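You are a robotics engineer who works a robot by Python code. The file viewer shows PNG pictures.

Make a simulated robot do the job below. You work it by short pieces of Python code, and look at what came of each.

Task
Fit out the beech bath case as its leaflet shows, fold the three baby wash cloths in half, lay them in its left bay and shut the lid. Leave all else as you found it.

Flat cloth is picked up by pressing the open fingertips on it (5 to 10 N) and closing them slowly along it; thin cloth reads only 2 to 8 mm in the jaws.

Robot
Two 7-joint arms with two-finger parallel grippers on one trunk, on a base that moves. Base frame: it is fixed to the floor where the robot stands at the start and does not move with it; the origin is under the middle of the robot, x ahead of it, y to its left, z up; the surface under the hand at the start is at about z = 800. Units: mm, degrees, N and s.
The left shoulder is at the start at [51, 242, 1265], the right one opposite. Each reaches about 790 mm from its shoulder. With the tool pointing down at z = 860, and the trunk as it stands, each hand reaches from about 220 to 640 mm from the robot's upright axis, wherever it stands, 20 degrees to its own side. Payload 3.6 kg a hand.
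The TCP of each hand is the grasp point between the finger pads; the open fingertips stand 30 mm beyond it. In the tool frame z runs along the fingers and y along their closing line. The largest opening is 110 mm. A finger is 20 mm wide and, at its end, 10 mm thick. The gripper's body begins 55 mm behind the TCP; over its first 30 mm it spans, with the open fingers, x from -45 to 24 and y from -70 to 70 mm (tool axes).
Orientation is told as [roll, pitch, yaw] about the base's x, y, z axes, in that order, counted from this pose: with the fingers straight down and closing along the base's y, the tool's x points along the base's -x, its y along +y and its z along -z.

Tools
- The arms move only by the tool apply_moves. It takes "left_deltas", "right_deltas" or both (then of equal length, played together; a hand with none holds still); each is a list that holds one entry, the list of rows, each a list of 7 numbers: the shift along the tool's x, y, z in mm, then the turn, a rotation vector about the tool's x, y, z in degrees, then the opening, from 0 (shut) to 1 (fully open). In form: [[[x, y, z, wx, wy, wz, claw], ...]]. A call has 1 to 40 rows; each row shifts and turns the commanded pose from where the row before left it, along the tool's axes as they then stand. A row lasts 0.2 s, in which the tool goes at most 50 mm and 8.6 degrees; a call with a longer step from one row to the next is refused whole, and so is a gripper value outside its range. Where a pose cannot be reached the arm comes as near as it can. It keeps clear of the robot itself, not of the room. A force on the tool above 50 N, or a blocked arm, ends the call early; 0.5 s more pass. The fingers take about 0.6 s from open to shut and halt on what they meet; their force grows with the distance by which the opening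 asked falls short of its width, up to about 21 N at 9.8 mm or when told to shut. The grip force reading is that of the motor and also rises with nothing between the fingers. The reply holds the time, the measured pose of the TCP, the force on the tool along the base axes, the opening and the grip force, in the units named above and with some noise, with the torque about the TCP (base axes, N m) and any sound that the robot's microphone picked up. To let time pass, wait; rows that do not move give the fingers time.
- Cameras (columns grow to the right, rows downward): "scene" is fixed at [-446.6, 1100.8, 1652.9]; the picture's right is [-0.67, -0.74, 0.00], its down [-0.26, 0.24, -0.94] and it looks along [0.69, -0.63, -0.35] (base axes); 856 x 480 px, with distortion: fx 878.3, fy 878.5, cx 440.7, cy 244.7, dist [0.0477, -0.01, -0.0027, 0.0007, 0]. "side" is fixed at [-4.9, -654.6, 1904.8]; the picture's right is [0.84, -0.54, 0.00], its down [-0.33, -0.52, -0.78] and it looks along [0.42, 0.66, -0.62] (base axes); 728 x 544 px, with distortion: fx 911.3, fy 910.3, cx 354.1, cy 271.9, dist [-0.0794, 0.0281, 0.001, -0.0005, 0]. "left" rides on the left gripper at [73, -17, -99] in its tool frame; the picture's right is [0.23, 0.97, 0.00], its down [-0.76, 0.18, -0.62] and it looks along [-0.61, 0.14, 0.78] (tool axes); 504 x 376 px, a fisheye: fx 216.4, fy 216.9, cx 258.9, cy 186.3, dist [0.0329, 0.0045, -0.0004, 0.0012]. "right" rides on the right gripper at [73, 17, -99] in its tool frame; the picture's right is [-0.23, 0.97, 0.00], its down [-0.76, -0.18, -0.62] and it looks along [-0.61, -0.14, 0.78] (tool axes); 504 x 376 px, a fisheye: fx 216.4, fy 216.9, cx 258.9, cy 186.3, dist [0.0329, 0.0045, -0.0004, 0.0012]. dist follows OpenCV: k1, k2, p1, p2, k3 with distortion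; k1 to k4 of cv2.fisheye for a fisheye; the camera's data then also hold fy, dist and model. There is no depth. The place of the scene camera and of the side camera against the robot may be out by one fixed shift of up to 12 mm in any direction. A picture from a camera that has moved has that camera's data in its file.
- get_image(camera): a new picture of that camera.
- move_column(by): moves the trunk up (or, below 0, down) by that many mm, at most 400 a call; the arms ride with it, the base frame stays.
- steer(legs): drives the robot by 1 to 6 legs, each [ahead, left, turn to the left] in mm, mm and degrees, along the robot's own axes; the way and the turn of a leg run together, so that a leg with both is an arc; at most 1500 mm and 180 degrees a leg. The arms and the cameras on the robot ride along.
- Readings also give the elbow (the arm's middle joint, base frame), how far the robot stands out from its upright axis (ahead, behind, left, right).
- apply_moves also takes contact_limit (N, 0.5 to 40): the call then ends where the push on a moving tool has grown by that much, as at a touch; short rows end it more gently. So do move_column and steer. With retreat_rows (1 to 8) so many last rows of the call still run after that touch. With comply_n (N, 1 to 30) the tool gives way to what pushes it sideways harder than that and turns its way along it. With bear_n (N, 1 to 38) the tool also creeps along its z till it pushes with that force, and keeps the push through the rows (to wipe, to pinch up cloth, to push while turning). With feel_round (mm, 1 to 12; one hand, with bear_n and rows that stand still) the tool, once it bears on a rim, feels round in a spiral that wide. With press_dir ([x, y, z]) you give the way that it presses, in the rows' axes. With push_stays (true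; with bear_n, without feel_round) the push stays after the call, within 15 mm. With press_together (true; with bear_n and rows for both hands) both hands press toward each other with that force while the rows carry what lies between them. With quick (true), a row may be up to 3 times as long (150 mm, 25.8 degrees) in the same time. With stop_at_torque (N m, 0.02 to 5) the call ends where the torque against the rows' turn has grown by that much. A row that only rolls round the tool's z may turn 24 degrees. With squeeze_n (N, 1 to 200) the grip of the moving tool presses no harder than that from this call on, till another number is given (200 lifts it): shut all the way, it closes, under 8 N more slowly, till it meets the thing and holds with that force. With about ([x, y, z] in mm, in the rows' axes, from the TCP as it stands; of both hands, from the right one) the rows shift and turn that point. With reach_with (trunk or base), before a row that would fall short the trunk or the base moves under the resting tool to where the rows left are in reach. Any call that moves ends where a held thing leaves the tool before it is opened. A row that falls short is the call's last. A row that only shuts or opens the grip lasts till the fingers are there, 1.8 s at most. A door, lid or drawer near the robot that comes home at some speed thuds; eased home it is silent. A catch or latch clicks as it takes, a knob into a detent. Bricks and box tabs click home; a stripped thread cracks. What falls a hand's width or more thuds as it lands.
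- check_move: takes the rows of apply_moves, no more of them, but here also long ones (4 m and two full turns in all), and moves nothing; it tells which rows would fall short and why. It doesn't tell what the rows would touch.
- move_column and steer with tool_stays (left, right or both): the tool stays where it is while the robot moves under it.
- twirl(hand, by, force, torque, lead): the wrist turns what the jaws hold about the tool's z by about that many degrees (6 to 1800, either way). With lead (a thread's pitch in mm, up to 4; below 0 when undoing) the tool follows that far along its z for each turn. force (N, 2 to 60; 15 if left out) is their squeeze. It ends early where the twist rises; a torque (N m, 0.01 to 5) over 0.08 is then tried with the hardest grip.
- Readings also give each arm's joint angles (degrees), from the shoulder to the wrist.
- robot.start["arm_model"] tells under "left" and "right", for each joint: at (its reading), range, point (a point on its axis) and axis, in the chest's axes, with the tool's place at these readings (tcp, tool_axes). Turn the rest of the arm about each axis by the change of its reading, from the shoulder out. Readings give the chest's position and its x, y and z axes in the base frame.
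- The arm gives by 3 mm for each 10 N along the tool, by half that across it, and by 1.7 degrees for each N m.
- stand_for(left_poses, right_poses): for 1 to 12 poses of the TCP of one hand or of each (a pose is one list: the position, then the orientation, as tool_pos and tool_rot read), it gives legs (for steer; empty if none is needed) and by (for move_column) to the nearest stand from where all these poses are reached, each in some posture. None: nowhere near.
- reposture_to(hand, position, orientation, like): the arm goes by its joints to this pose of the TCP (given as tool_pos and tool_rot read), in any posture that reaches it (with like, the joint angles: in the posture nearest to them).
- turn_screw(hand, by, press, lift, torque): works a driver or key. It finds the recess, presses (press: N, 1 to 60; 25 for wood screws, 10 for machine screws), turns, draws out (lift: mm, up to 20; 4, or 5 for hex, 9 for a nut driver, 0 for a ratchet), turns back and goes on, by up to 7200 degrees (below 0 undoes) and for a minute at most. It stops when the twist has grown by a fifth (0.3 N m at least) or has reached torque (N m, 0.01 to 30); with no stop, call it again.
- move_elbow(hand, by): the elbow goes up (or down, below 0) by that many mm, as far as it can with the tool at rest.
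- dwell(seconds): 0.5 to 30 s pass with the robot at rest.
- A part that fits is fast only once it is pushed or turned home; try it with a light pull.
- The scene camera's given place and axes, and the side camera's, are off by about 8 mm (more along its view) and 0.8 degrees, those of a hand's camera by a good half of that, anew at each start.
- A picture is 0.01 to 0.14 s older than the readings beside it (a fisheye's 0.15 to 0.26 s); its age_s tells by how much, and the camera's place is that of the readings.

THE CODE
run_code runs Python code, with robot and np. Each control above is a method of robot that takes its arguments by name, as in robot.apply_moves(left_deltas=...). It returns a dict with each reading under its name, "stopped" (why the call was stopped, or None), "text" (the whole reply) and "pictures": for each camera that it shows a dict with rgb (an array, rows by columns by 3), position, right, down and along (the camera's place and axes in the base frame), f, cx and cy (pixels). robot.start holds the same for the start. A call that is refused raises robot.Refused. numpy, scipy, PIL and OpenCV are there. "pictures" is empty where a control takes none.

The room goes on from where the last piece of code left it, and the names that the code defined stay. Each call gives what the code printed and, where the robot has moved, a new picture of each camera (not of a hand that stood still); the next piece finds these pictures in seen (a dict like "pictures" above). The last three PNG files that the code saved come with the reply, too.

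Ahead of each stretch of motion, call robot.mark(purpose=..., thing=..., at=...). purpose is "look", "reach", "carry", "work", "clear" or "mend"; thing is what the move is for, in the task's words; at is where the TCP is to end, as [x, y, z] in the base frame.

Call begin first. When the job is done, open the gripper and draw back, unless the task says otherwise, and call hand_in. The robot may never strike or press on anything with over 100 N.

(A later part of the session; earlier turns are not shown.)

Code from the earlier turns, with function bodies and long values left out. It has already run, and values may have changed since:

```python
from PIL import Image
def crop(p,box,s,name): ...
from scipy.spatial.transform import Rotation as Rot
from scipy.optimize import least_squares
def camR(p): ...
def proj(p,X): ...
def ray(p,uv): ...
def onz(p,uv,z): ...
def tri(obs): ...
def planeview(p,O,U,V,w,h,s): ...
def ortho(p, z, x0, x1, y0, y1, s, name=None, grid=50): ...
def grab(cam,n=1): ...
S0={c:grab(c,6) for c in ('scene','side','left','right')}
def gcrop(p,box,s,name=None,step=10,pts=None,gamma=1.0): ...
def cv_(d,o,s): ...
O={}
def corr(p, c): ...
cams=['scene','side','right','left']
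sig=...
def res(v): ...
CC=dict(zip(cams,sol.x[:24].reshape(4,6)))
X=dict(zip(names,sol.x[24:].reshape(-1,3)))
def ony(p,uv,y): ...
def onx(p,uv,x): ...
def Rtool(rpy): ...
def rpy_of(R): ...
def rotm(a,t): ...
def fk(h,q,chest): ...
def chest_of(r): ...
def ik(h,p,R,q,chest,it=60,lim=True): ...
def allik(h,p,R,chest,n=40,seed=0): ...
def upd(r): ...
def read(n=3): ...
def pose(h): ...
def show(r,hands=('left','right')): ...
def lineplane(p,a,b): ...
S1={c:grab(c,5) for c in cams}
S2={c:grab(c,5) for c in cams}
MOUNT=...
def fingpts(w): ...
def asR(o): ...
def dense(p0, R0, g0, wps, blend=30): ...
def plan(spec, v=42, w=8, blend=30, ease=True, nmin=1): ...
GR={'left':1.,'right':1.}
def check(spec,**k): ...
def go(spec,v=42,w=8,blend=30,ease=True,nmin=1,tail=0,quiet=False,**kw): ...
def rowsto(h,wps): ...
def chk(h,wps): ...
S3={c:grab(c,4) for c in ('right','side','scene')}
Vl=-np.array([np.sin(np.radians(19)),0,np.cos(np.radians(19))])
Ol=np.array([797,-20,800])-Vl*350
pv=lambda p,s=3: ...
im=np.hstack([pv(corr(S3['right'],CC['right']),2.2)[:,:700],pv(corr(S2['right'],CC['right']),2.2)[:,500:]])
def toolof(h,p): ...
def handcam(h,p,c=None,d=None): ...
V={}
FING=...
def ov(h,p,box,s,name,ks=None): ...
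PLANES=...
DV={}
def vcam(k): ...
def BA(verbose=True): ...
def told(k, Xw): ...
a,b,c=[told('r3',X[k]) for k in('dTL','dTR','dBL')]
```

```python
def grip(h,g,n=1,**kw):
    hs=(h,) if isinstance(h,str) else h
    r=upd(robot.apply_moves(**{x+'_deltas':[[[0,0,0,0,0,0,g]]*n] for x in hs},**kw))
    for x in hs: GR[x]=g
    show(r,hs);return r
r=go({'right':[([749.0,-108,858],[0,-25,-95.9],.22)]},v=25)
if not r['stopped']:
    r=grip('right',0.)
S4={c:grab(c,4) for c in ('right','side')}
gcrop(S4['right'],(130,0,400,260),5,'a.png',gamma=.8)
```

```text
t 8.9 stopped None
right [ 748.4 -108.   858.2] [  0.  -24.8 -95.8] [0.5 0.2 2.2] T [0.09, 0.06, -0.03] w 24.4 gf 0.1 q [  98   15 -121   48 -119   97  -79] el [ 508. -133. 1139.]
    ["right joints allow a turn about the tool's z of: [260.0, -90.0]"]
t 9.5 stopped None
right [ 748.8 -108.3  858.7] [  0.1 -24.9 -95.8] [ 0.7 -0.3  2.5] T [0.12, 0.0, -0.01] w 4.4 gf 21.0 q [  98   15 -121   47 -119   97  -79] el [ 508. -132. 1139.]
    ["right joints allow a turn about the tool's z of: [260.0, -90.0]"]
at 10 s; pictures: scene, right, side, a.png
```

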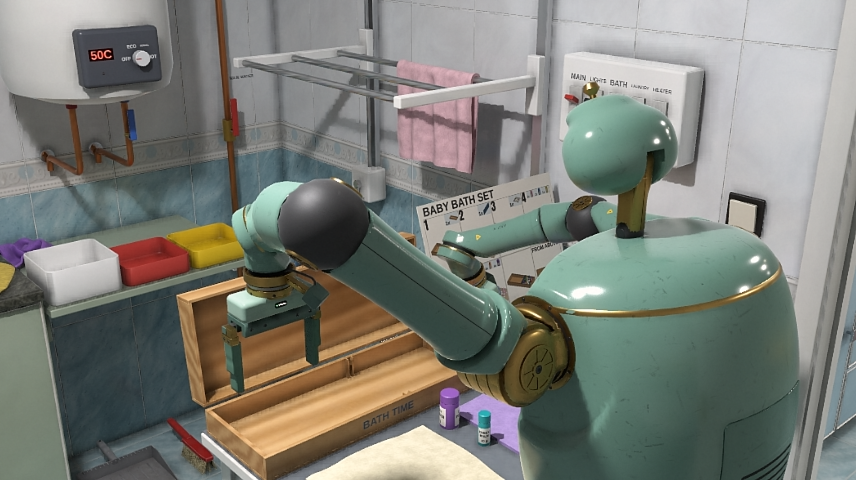

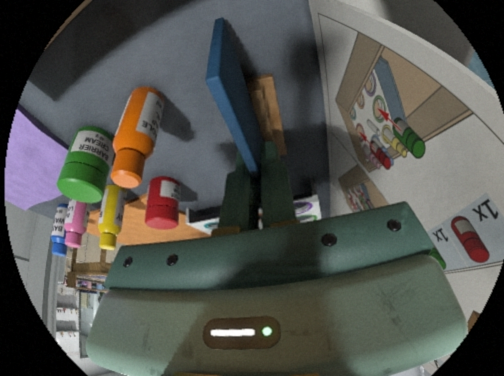

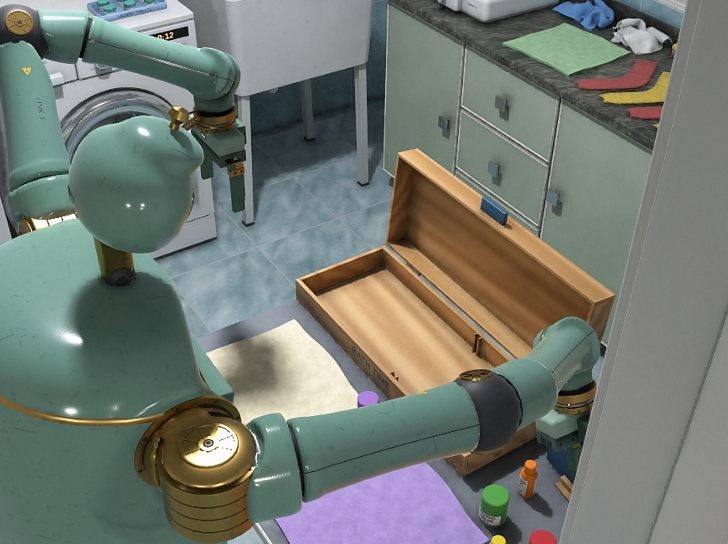

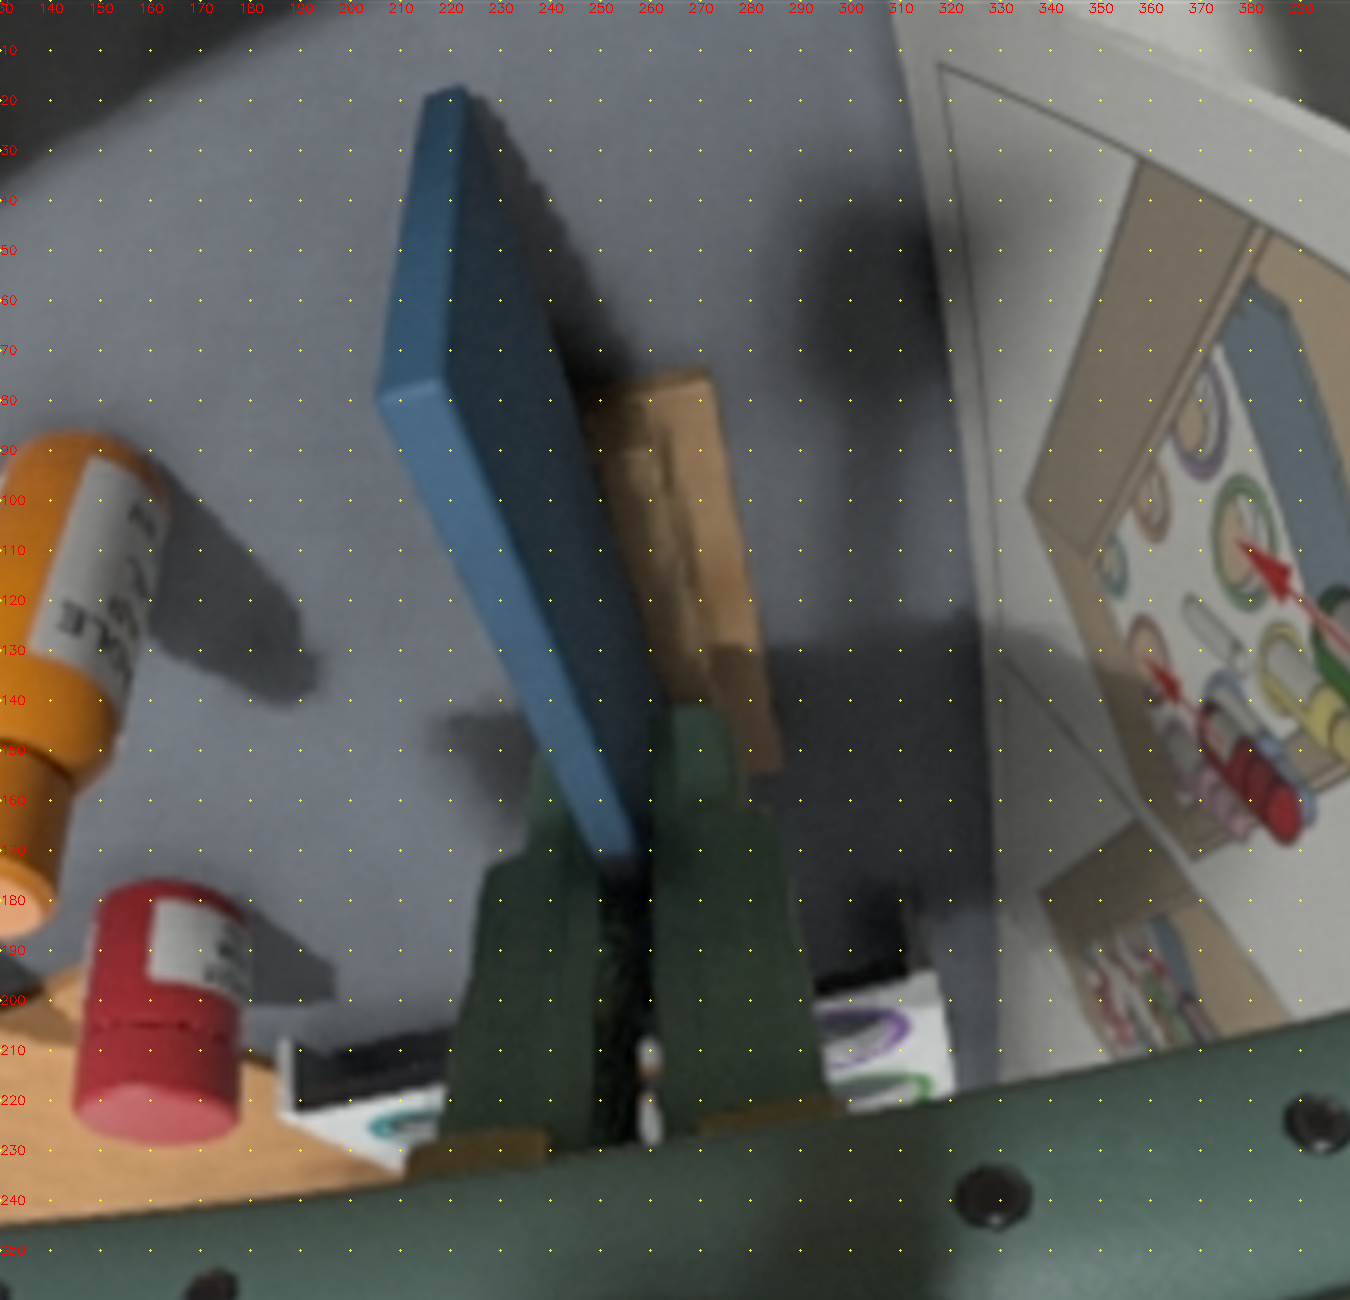

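```python
robot.mark(purpose='carry',thing='divider',at=[696.7,206.4,862])
r=go({'right':[([748,-108,935],None,0),([688,40,945],[0,-25,-50],0),([696,206,921],[0,-25,0.3],0)]},v=[30,42,42],blend=[25,80])
S5={c:grab(c,4) for c in ('right','side','scene','left')}
gcrop(S5['right'],(130,0,400,260),5,'a.png',gamma=.9)
gcrop(S5['scene'],(320,300,460,430),9,'b.png',gamma=.9)
```

```text
t 13.2 stopped None
right [695.9 206.2 921.4] [  0.3 -25.1   0.2] [-0.3 -0.2 -0.3] T [0.03, -0.04, 0.01] w 4.4 gf 21.0 q [ 108   -1 -115   77 -124   74 -116] el [ 511.  -46. 1195.]
    ["right joints allow a turn about the tool's z of: [310.0, -60.0]"]
at 13 s; pictures: scene, right, side, a.png, b.png
```

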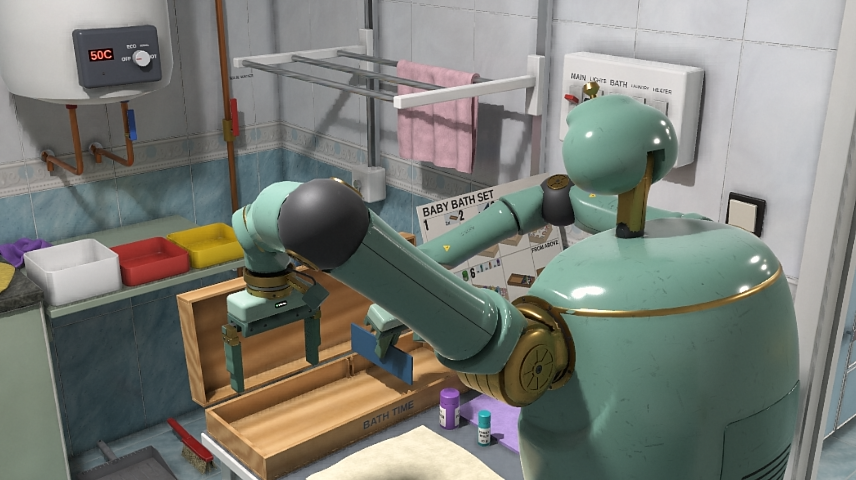

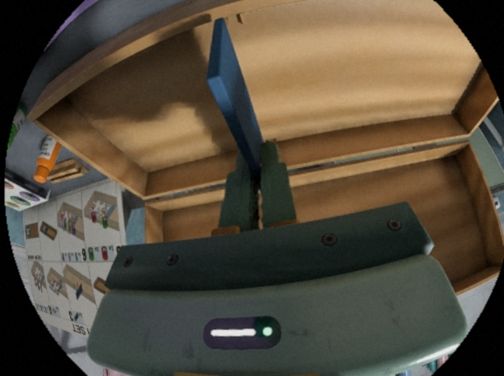

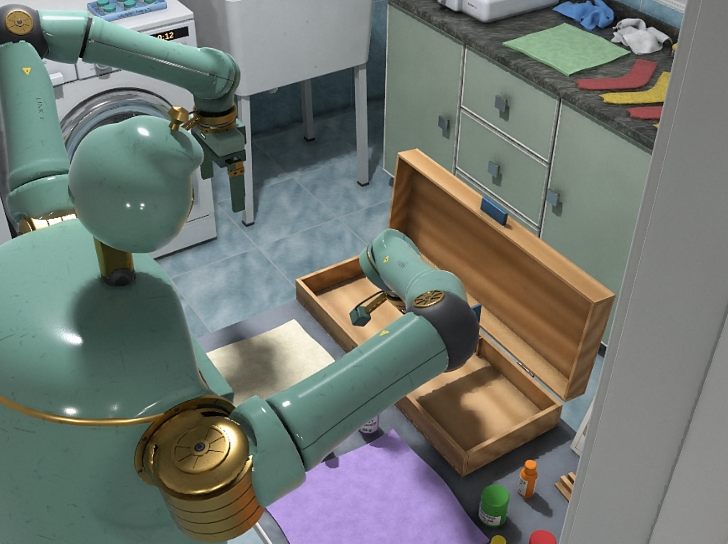

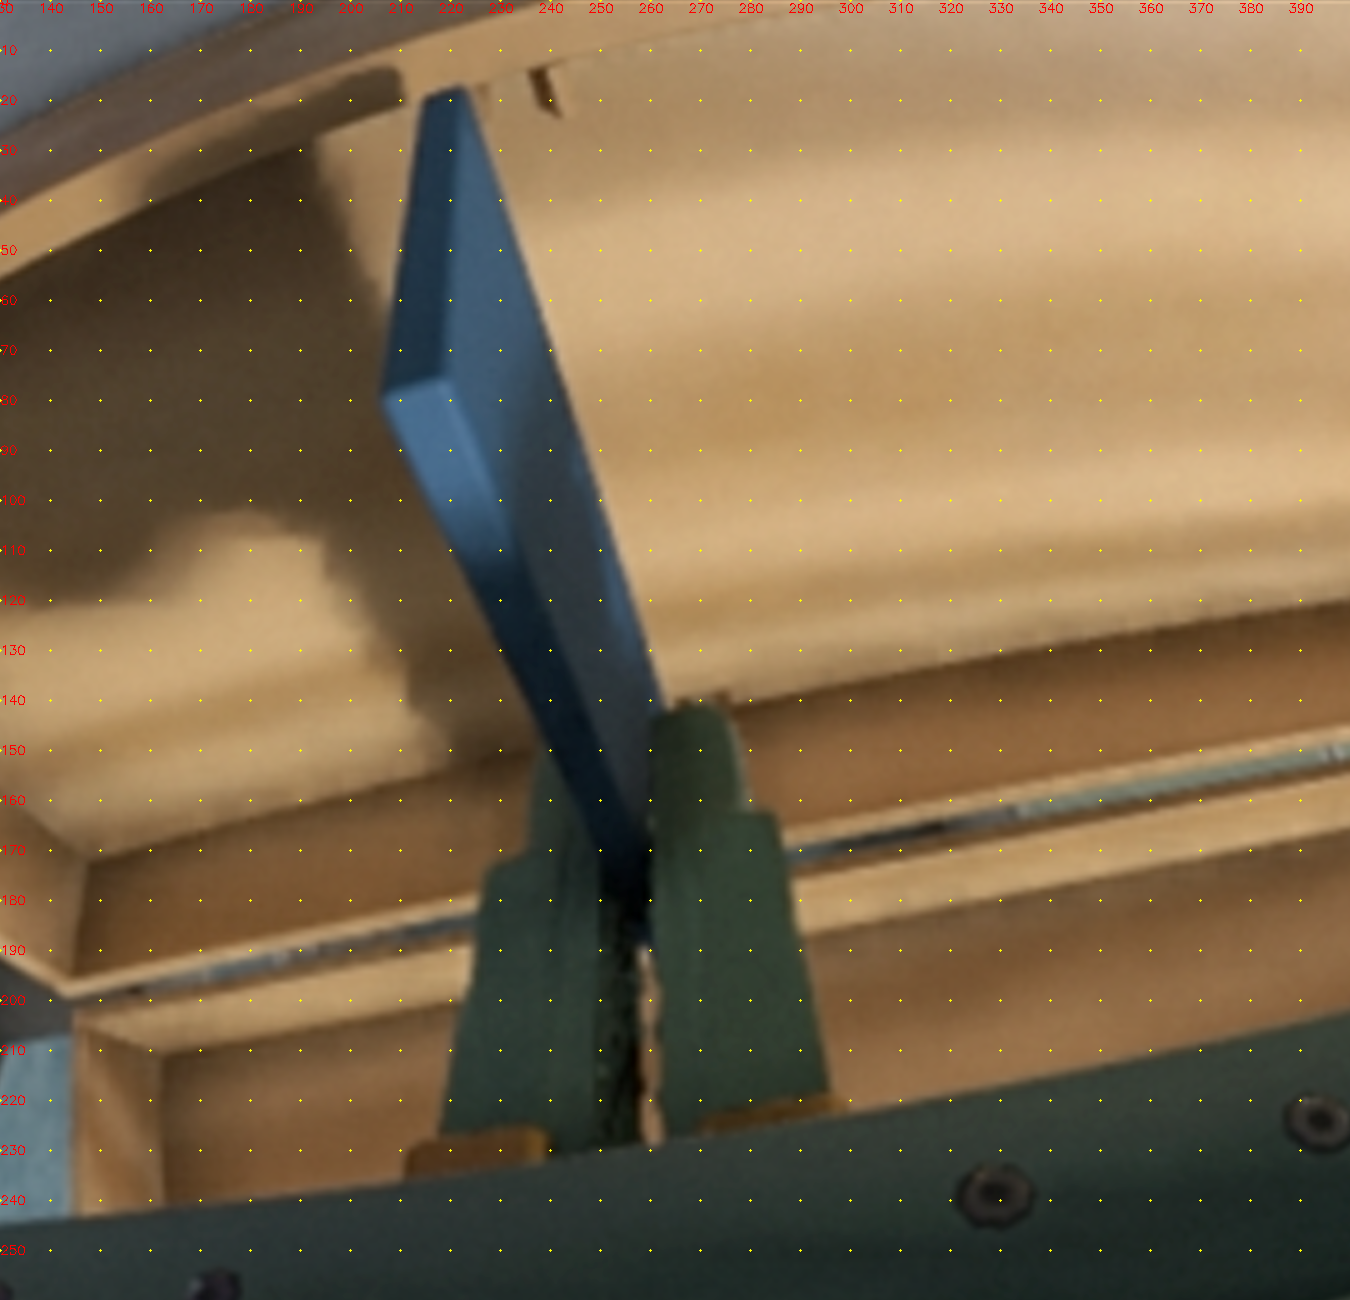

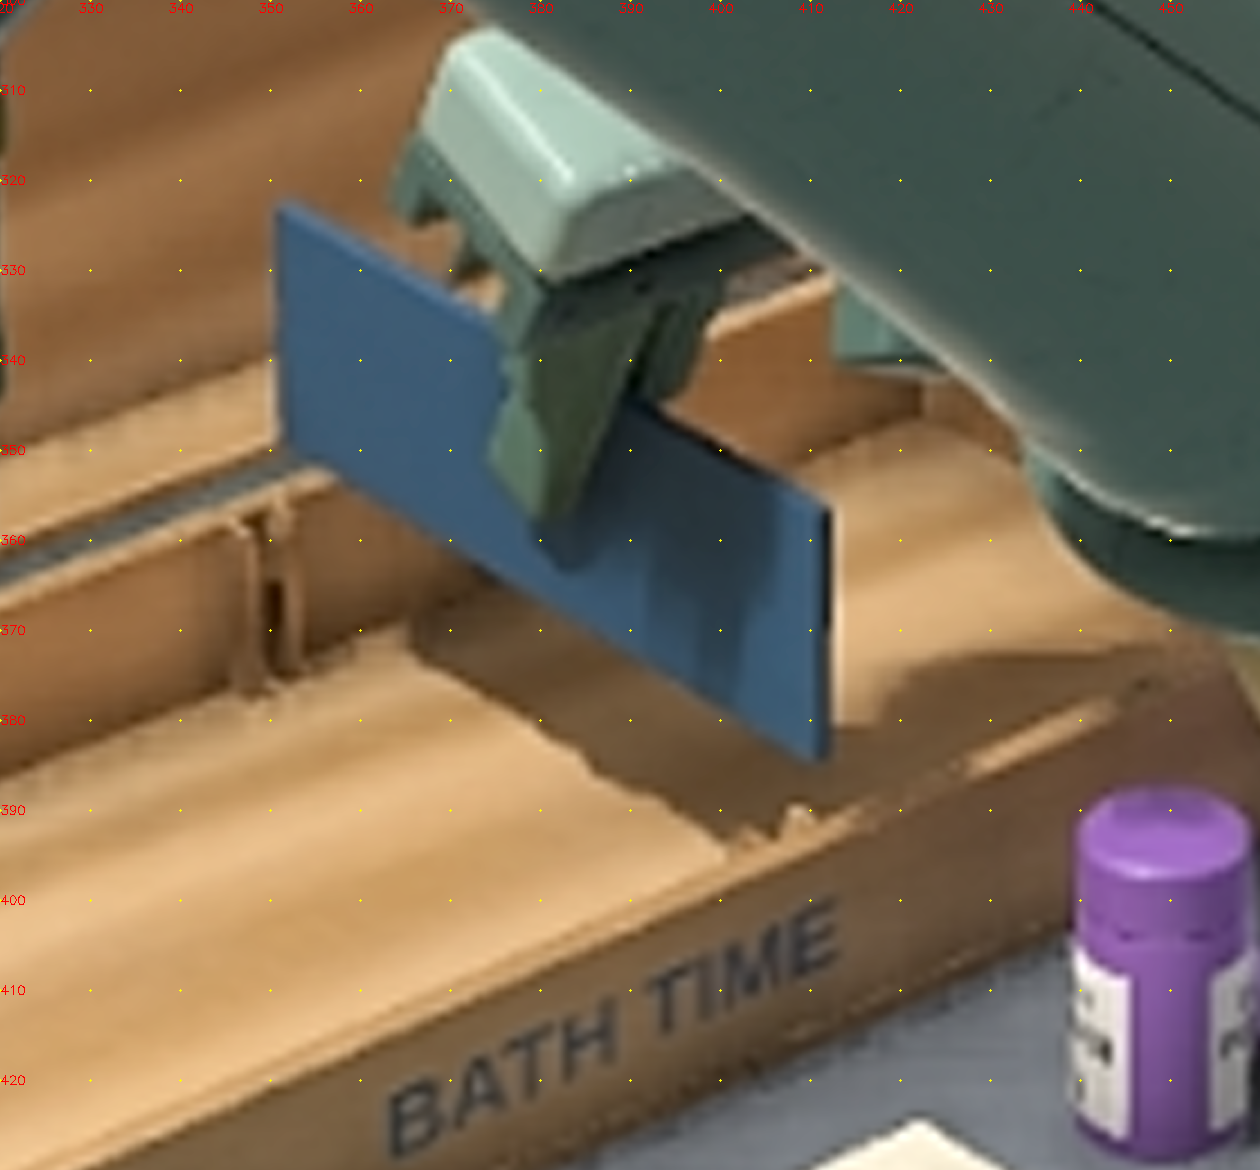

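```python
gcrop(S5['right'],(0,60,200,240),7,'a.png',gamma=.8)
gcrop(S5['right'],(400,40,504,200),8,'b.png',gamma=.8)
p=grab('right',10);S5['right']=p
im=gcrop(p,(200,0,260,40),20,step=5).astype(float);lo,hi=np.percentile(im,25),np.percentile(im,99)
im2=gcrop(p,(245,125,305,165),20,step=5).astype(float)
Image.fromarray(np.clip((np.vstack([im,im2])-60)*1.6,0,255).astype(np.uint8)).save('c.png')
```

```text
at 13 s; pictures: a.png, b.png, c.png
```

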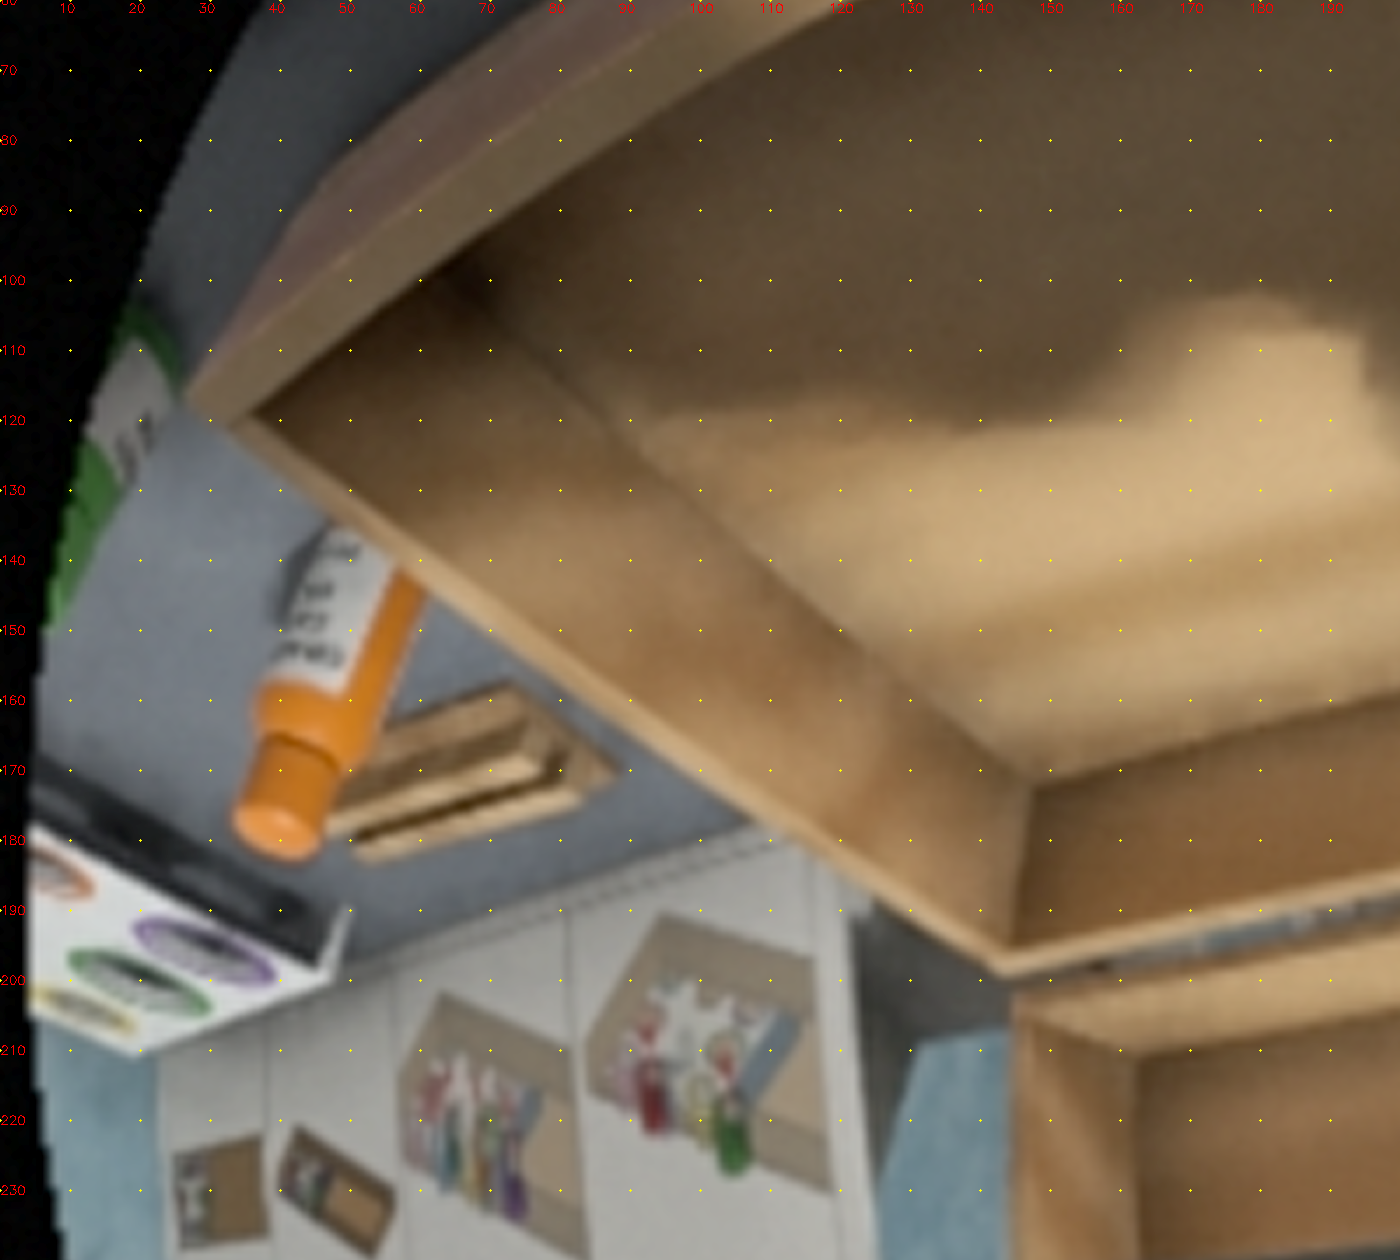

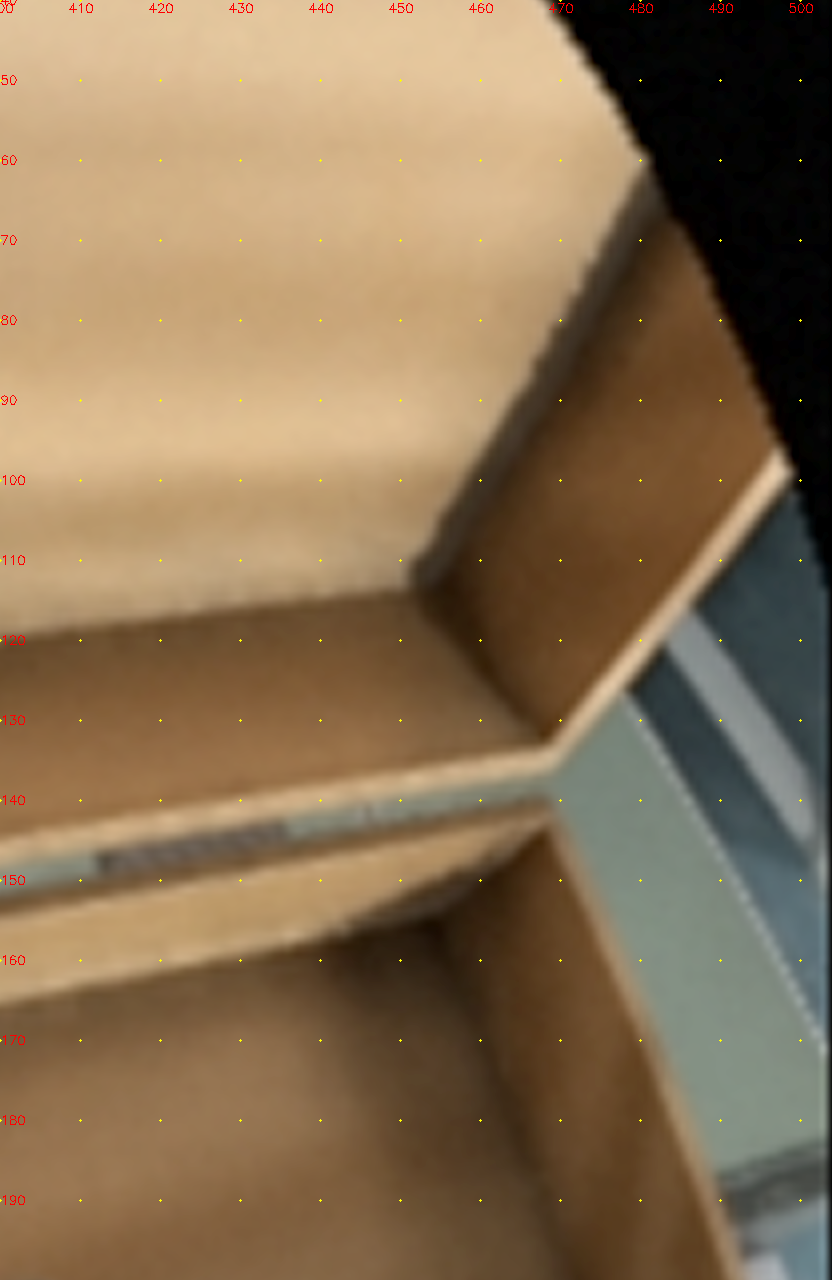

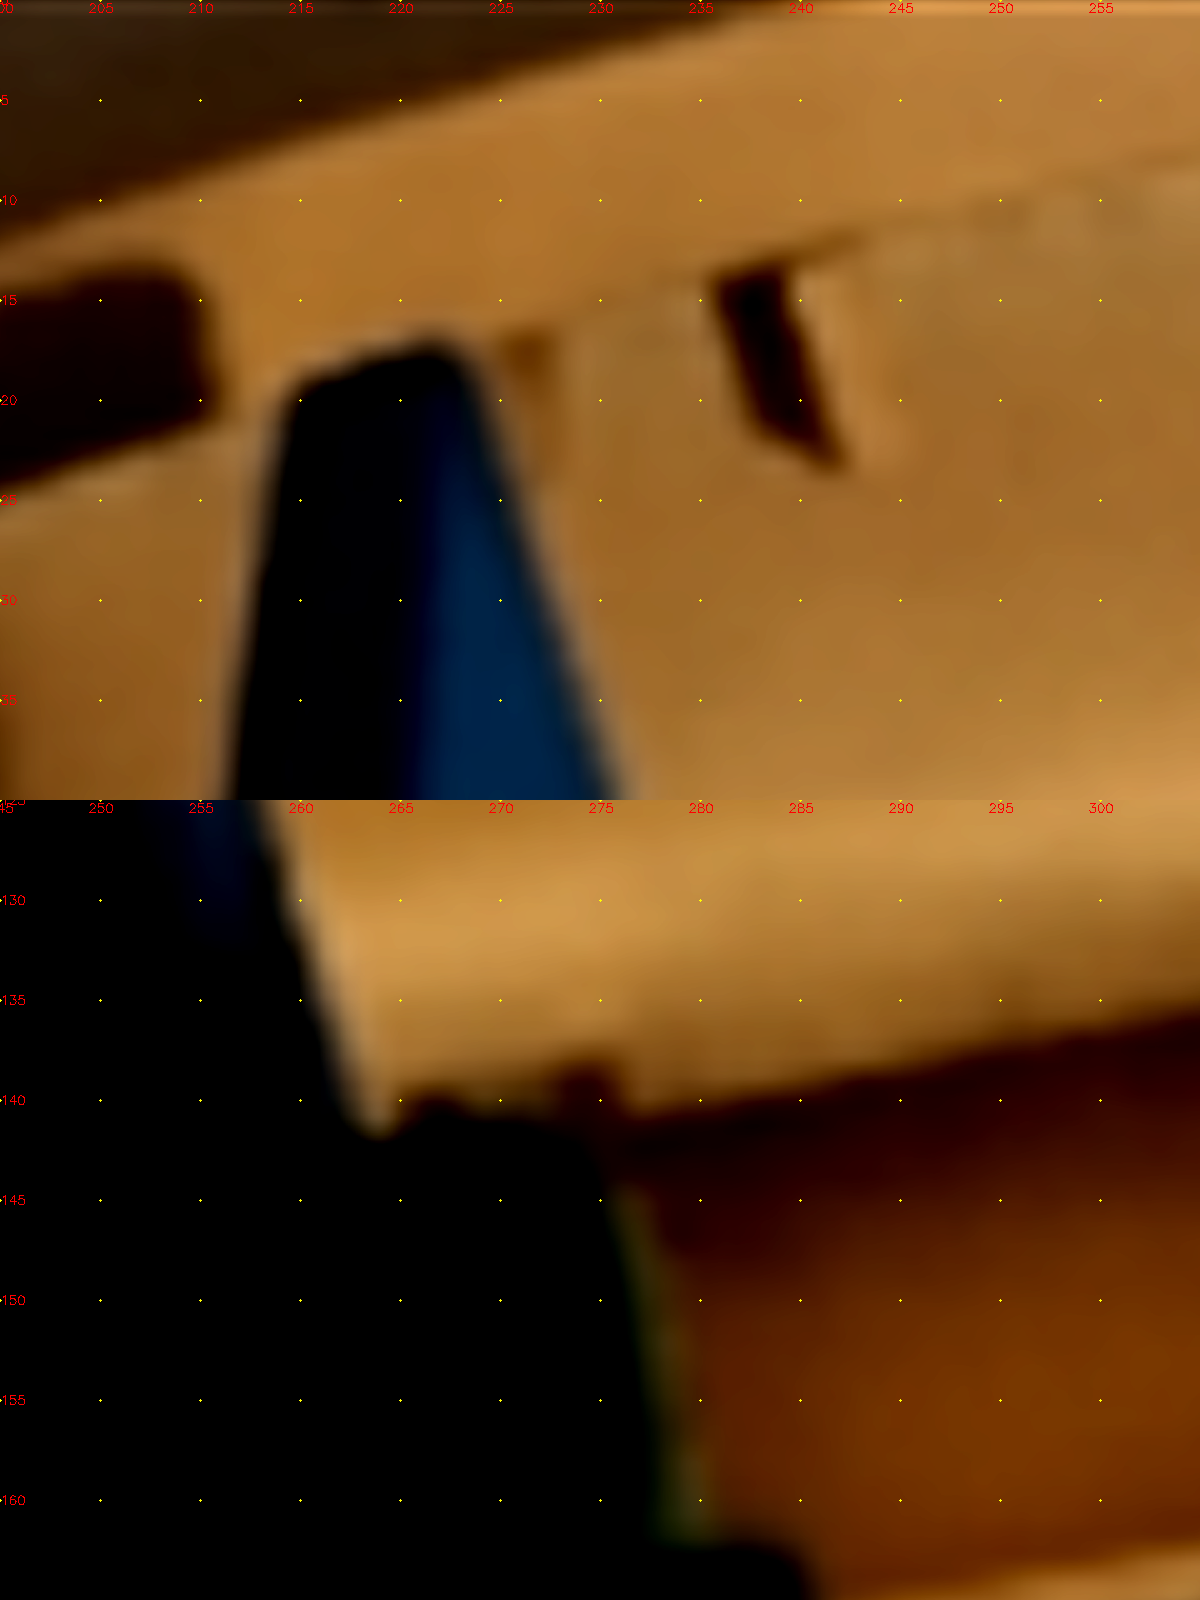

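```python
V['r5']=('right',S5['right'],{**cv_(dict(cFR=(184,398),cBR=(1003,978),orange=(277,830),hpurple=(204,951),hgreen=(140,982),hyellow=(80,1008),rFR=(133,1056),rFL=(327,982),fBR=(1032,788)),(0,60),7),**cv_(dict(cBL=(556,770),lBLr=(552,803)),(400,40),8)})
V['r0'][2].update(cv_(dict(rFL=(926,1346)),(70,0),6));V['scene0'][2].update(cv_(dict(fBR=(1312,634)),(160,220),5))
V['side1']=('side',S1['side'],cv_(dict(cBR=(1298,997),lBRr=(1320,970)),(400,280),8))
V['side2']=('side',S2['side'],{})
V.pop('side2')
PLANES[1][0].append('rFL')
BA(False)
for k in('cFR','cBR','cBL','cFL','fBR','rFL','rFR','rNL','rNR'):print(k,X[k],[round(float(np.linalg.norm(proj(vcam(j),X[k])-V[j][2][k])),1) for j in V if k in V[j][2]])
q=vcam('r5');zr=X['cFR'][2];zf=X['fBR'][2]
for nm,uv,z in[('front in L',(235.7,14),zr-8),('front in R',(227.8,16.5),zr-8),('front L top',(239.3,13),zr),('front inner edge',(230,15.5),zr),('front outer edge',(230,3.2),zr),('back feet',(270.6,138.8),zf),('back wall foot',(280,140.4),zf),('back rim in',(130+787/5,846/5-.6),zr),('FRi',(250/7,60+410/7),zr),('BRi',(1012/7,60+953/7),zr)]:
    print(nm,onz(q,uv,z))
# divider in the hand
t,R=toolof('right',S5['right']);t=t+DV['r5'][:3];R=Rot.from_rotvec(np.radians(DV['r5'][3:])).as_matrix()@R
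print('true tool',t,rpy_of(R))
t4,R4=toolof('right',S4['right'])
for nm,uv,z in[('top',(130+412/5,390/5),855.5),('bot',(130+444/5,90/5),798.2)]:
    Xd=onz(handcam('right',S4['right']),uv,z);loc=R4.T@(Xd-t4);print(nm,Xd,loc,'now',t+R@loc)
ps=vcam('scene0')
for nm,uv in[('near bot',(320+822/9,300+760/9)),('near top',(320+829/9,300+507/9)),('far top',(320+283/9,300+203/9)),('far bot',(320+282/9,300+452/9))]:
    print(nm,ony(ps,uv,t[1]))
for nm,uv,z in[('slot back top',(320+260/9,300+520/9),zr),('slot front top',(320+770/9,300+825/9),zr)]: print(nm,onz(ps,uv,z))
pd_=vcam('side0')
for nm,uv,z in[('back L top',(400+602/8,280+426/8),zr),('back R top',(400+638/8,280+460/8),zr),('back feet',(400+602/8,280+590/8),zf)]: print(nm,onz(pd_,uv,z))
ortho(q,zr,600,840,100,320,5,'a.png',grid=10)
```

```text
scene [4.12, -3.0, -15.22, 0.22, -0.28, -0.66]
side [4.37, 7.0, 0.47, 0.29, 0.23, -0.08]
right [-0.93, -1.45, 0.26, -0.22, 0.28, 0.37]
left [-4.24, -0.96, 4.5, 0.02, 0.42, 0.52]
r0 [0.58, -0.29, 1.11, 0.17, -0.07, -0.02]
l0 [-0.53, 0.91, -3.3, 0.2, 0.09, 0.06]
r3 [0.34, 1.39, 0.89, 0.19, -0.08, -0.24]
r2 [0.4, 0.33, 0.12, 0.11, -0.04, -0.0]
r1 [1.02, -0.33, -0.04, 0.22, -0.19, -0.04]
r5 [-2.66, -2.45, -0.25, -0.04, 0.05, -0.29]
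cFR [621.6   5.9 843.6] [0.6, 0.5, 0.5, 0.4, 0.1]
cBR [819.1   6.9 843.7] [0.3, 0.7, 0.7, 0.1]
cBL [815.9 513.7 843.6] [1.1, 0.2, 0.2, 1.3, 0.3, 0.1]
cFL [619.2 512.  843.7] [0.1, 0.3, 0.1, 0.3]
fBR [831.3  -2.2 788.3] [0.2, 0.1]
rFL [ 781.1 -241.5  819.7] [0.4, 0.6]
rFR [ 783.1 -420.9  819.5] [0.2, 0.3, 0.1]
rNL [ 599.9 -242.1  819.6] [0.9, 0.2, 1.0]
rNR [ 601.  -423.   819.5] [0.7, 0.0, 0.4, 0.1]
front in L [630.8 211.4 835.6]
front in R [631.  206.3 835.6]
front L top [628.1 214.1 843.6]
front inner edge [628.1 208.5 843.6]
front outer edge [620.6 210.6 843.6]
back feet [821.4 208.4 788.3]
back wall foot [829.3 220.7 788.3]
back rim in [816.  222.8 843.6]
FRi [629.2  13.9 843.6]
BRi [811.5  16.5 843.6]
true tool [693.1 204.3 920.9] [  0.1 -25.    0.2]
top [755.6 -38.  855.5] [ 65.6  -0.5 -27. ] now [622.3 203.5 917.6]
bot [756.1 -38.  798.2] [89.8  0.  24.9] now [622.3 204.1 860.3]
near bot [622.1 204.3 862.1]
near top [619.7 204.3 920.4]
far top [802.7 204.3 920.8]
far bot [805.7 204.3 859.7]
slot back top [808.2 208.9 843.6]
slot front top [633.8 208.4 843.6]
back L top [807.8 215.1 843.6]
back R top [807.5 202.3 843.6]
back feet [816.3 218.2 788.3]
at 13 s; pictures: a.png
```

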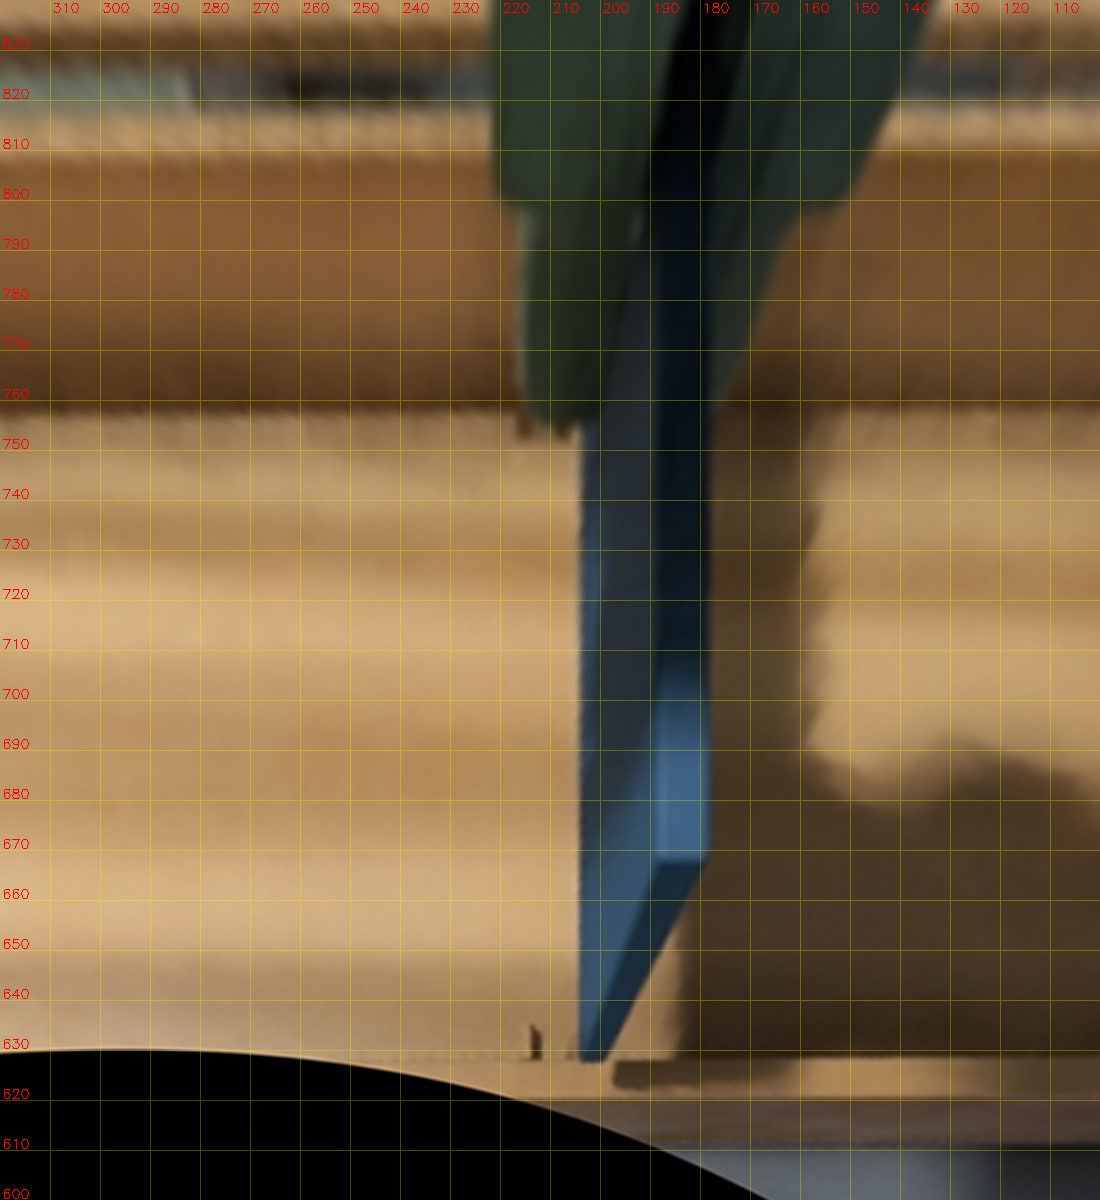

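```python
p0,R0=toolof('right',S5['right']);print(p0,rpy_of(R0))
r=go({'right':[(p0+[6.5,4.8,-13.5],R0,0)]},v=9)
p=grab('right',8);S6={'right':p,'scene':grab('scene',4)}
q=handcam('right',p,d=DV['r5'])
ortho(q,843.6,610,670,180,240,18,'a.png',grid=5)
gcrop(S6['scene'],(330,310,430,410),12,'b.png',gamma=.9)
print(toolof('right',p)[0])
```

```text
[695.8 206.7 921.1] [  0.1 -25.1   0.5]
t 14.1 stopped None
right [701.9 210.8 907.8] [  0.2 -24.9   0.6] [-0.4 -0.3 -0.3] T [0.03, -0.04, 0.02] w 4.4 gf 20.8 q [ 106   -2 -115   74 -124   73 -117] el [ 511.  -38. 1184.]
    ["right joints allow a turn about the tool's z of: [310.0, -60.0]"]
[701.8 211.3 907.5]
at 14 s; pictures: scene, right, side, a.png, b.png
```

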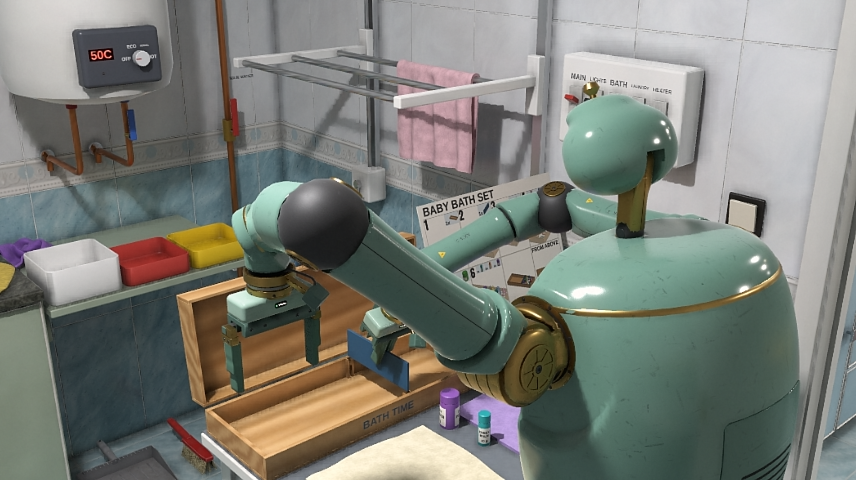

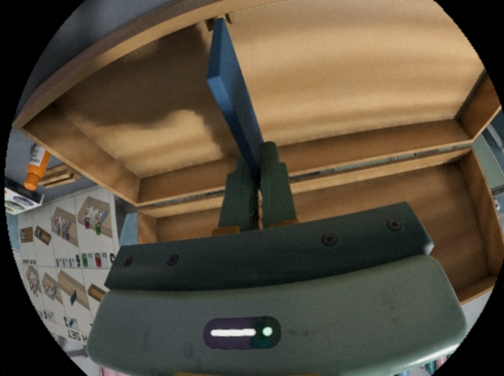

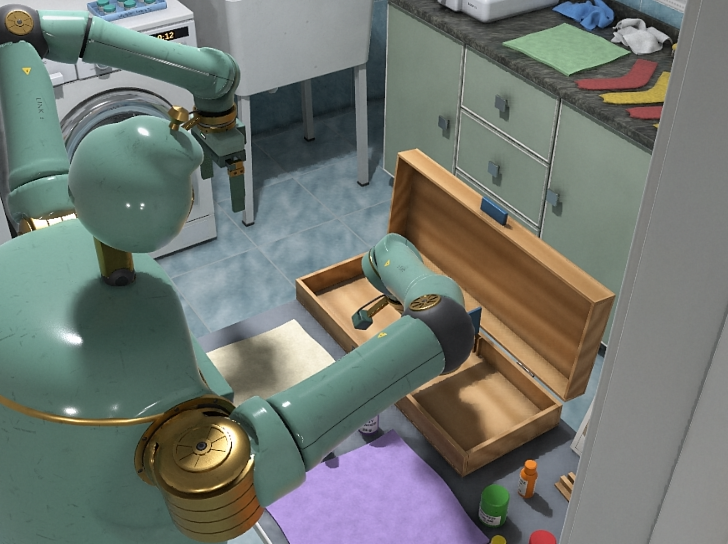

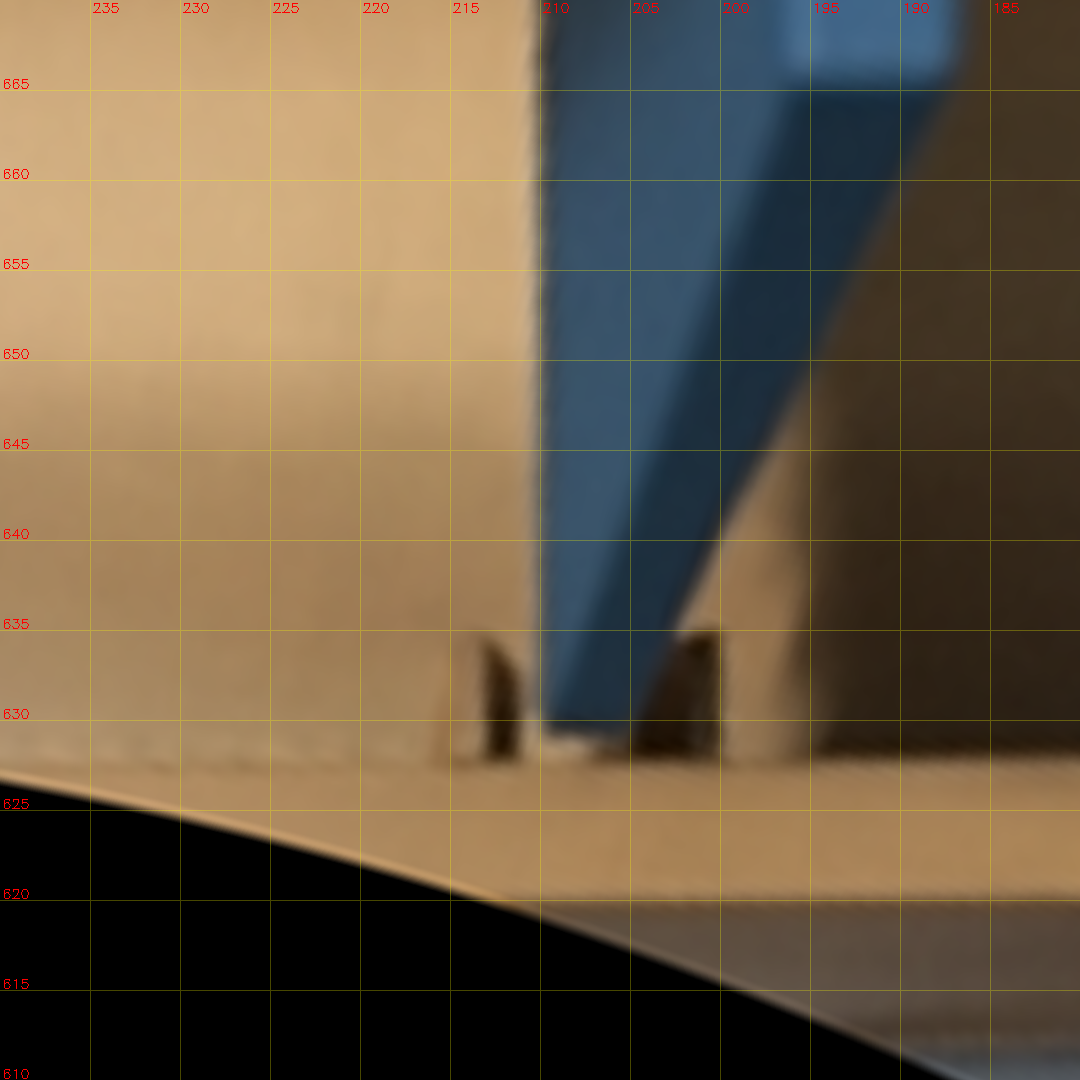

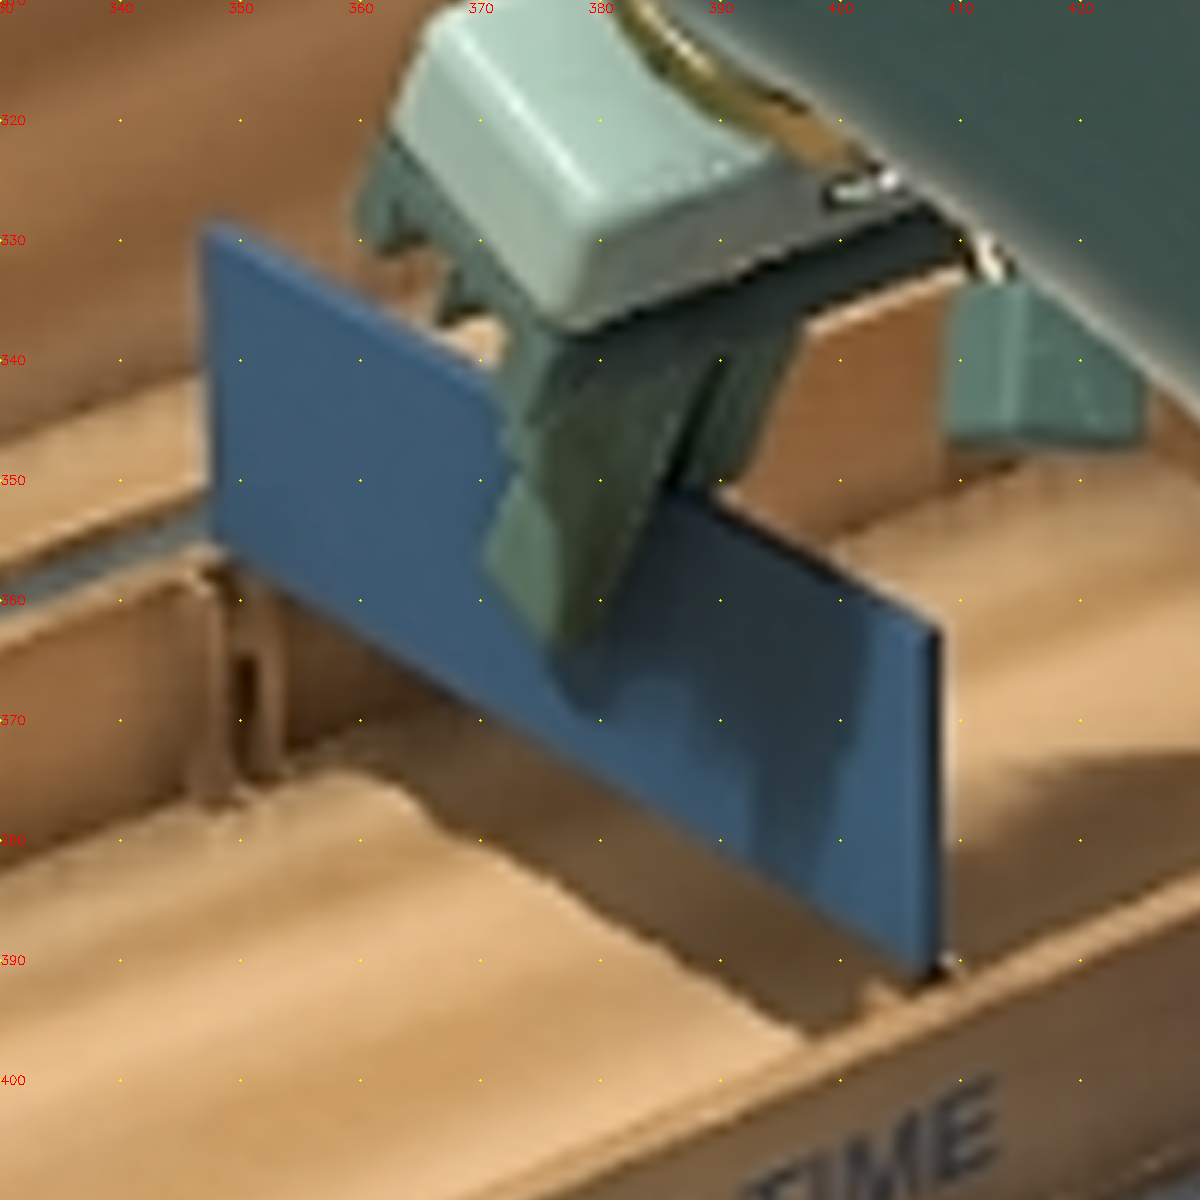

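```python
p0,R0=toolof('right',S6['right'])
R0=Rtool([0.1,-25.0,0.45])
r=go({'right':[(p0+[0,-0.1,-48],R0,0)]},v=4,ease=False,contact_limit=6)
p=grab('right',4);S7={'right':p,'scene':grab('scene',4)}
gcrop(S7['scene'],(330,320,430,420),10,'b.png',gamma=.9)
```

```text
t 15.5 stopped stopped in row 4 (right hand): the force on the tool changed by as much as was asked; the commanded pose now lies on the row's line, as far along as the tool got
right [702.7 211.1 901.6] [  0.1 -25.    0.4] [-0.4 -1.6 -0.5] T [-0.09, -0.04, -0.15] w 4.4 gf 21.5 q [ 105   -3 -116   73 -124   72 -117] el [ 511.  -35. 1180.]
    ["right joints allow a turn about the tool's z of: [310.0, -60.0]", "stopped in row 4 (right hand): the force on the tool changed by as much as was asked; the commanded pose now lies on the row's line, as far along as the tool got"]
at 15 s; pictures: scene, right, side, b.png
```

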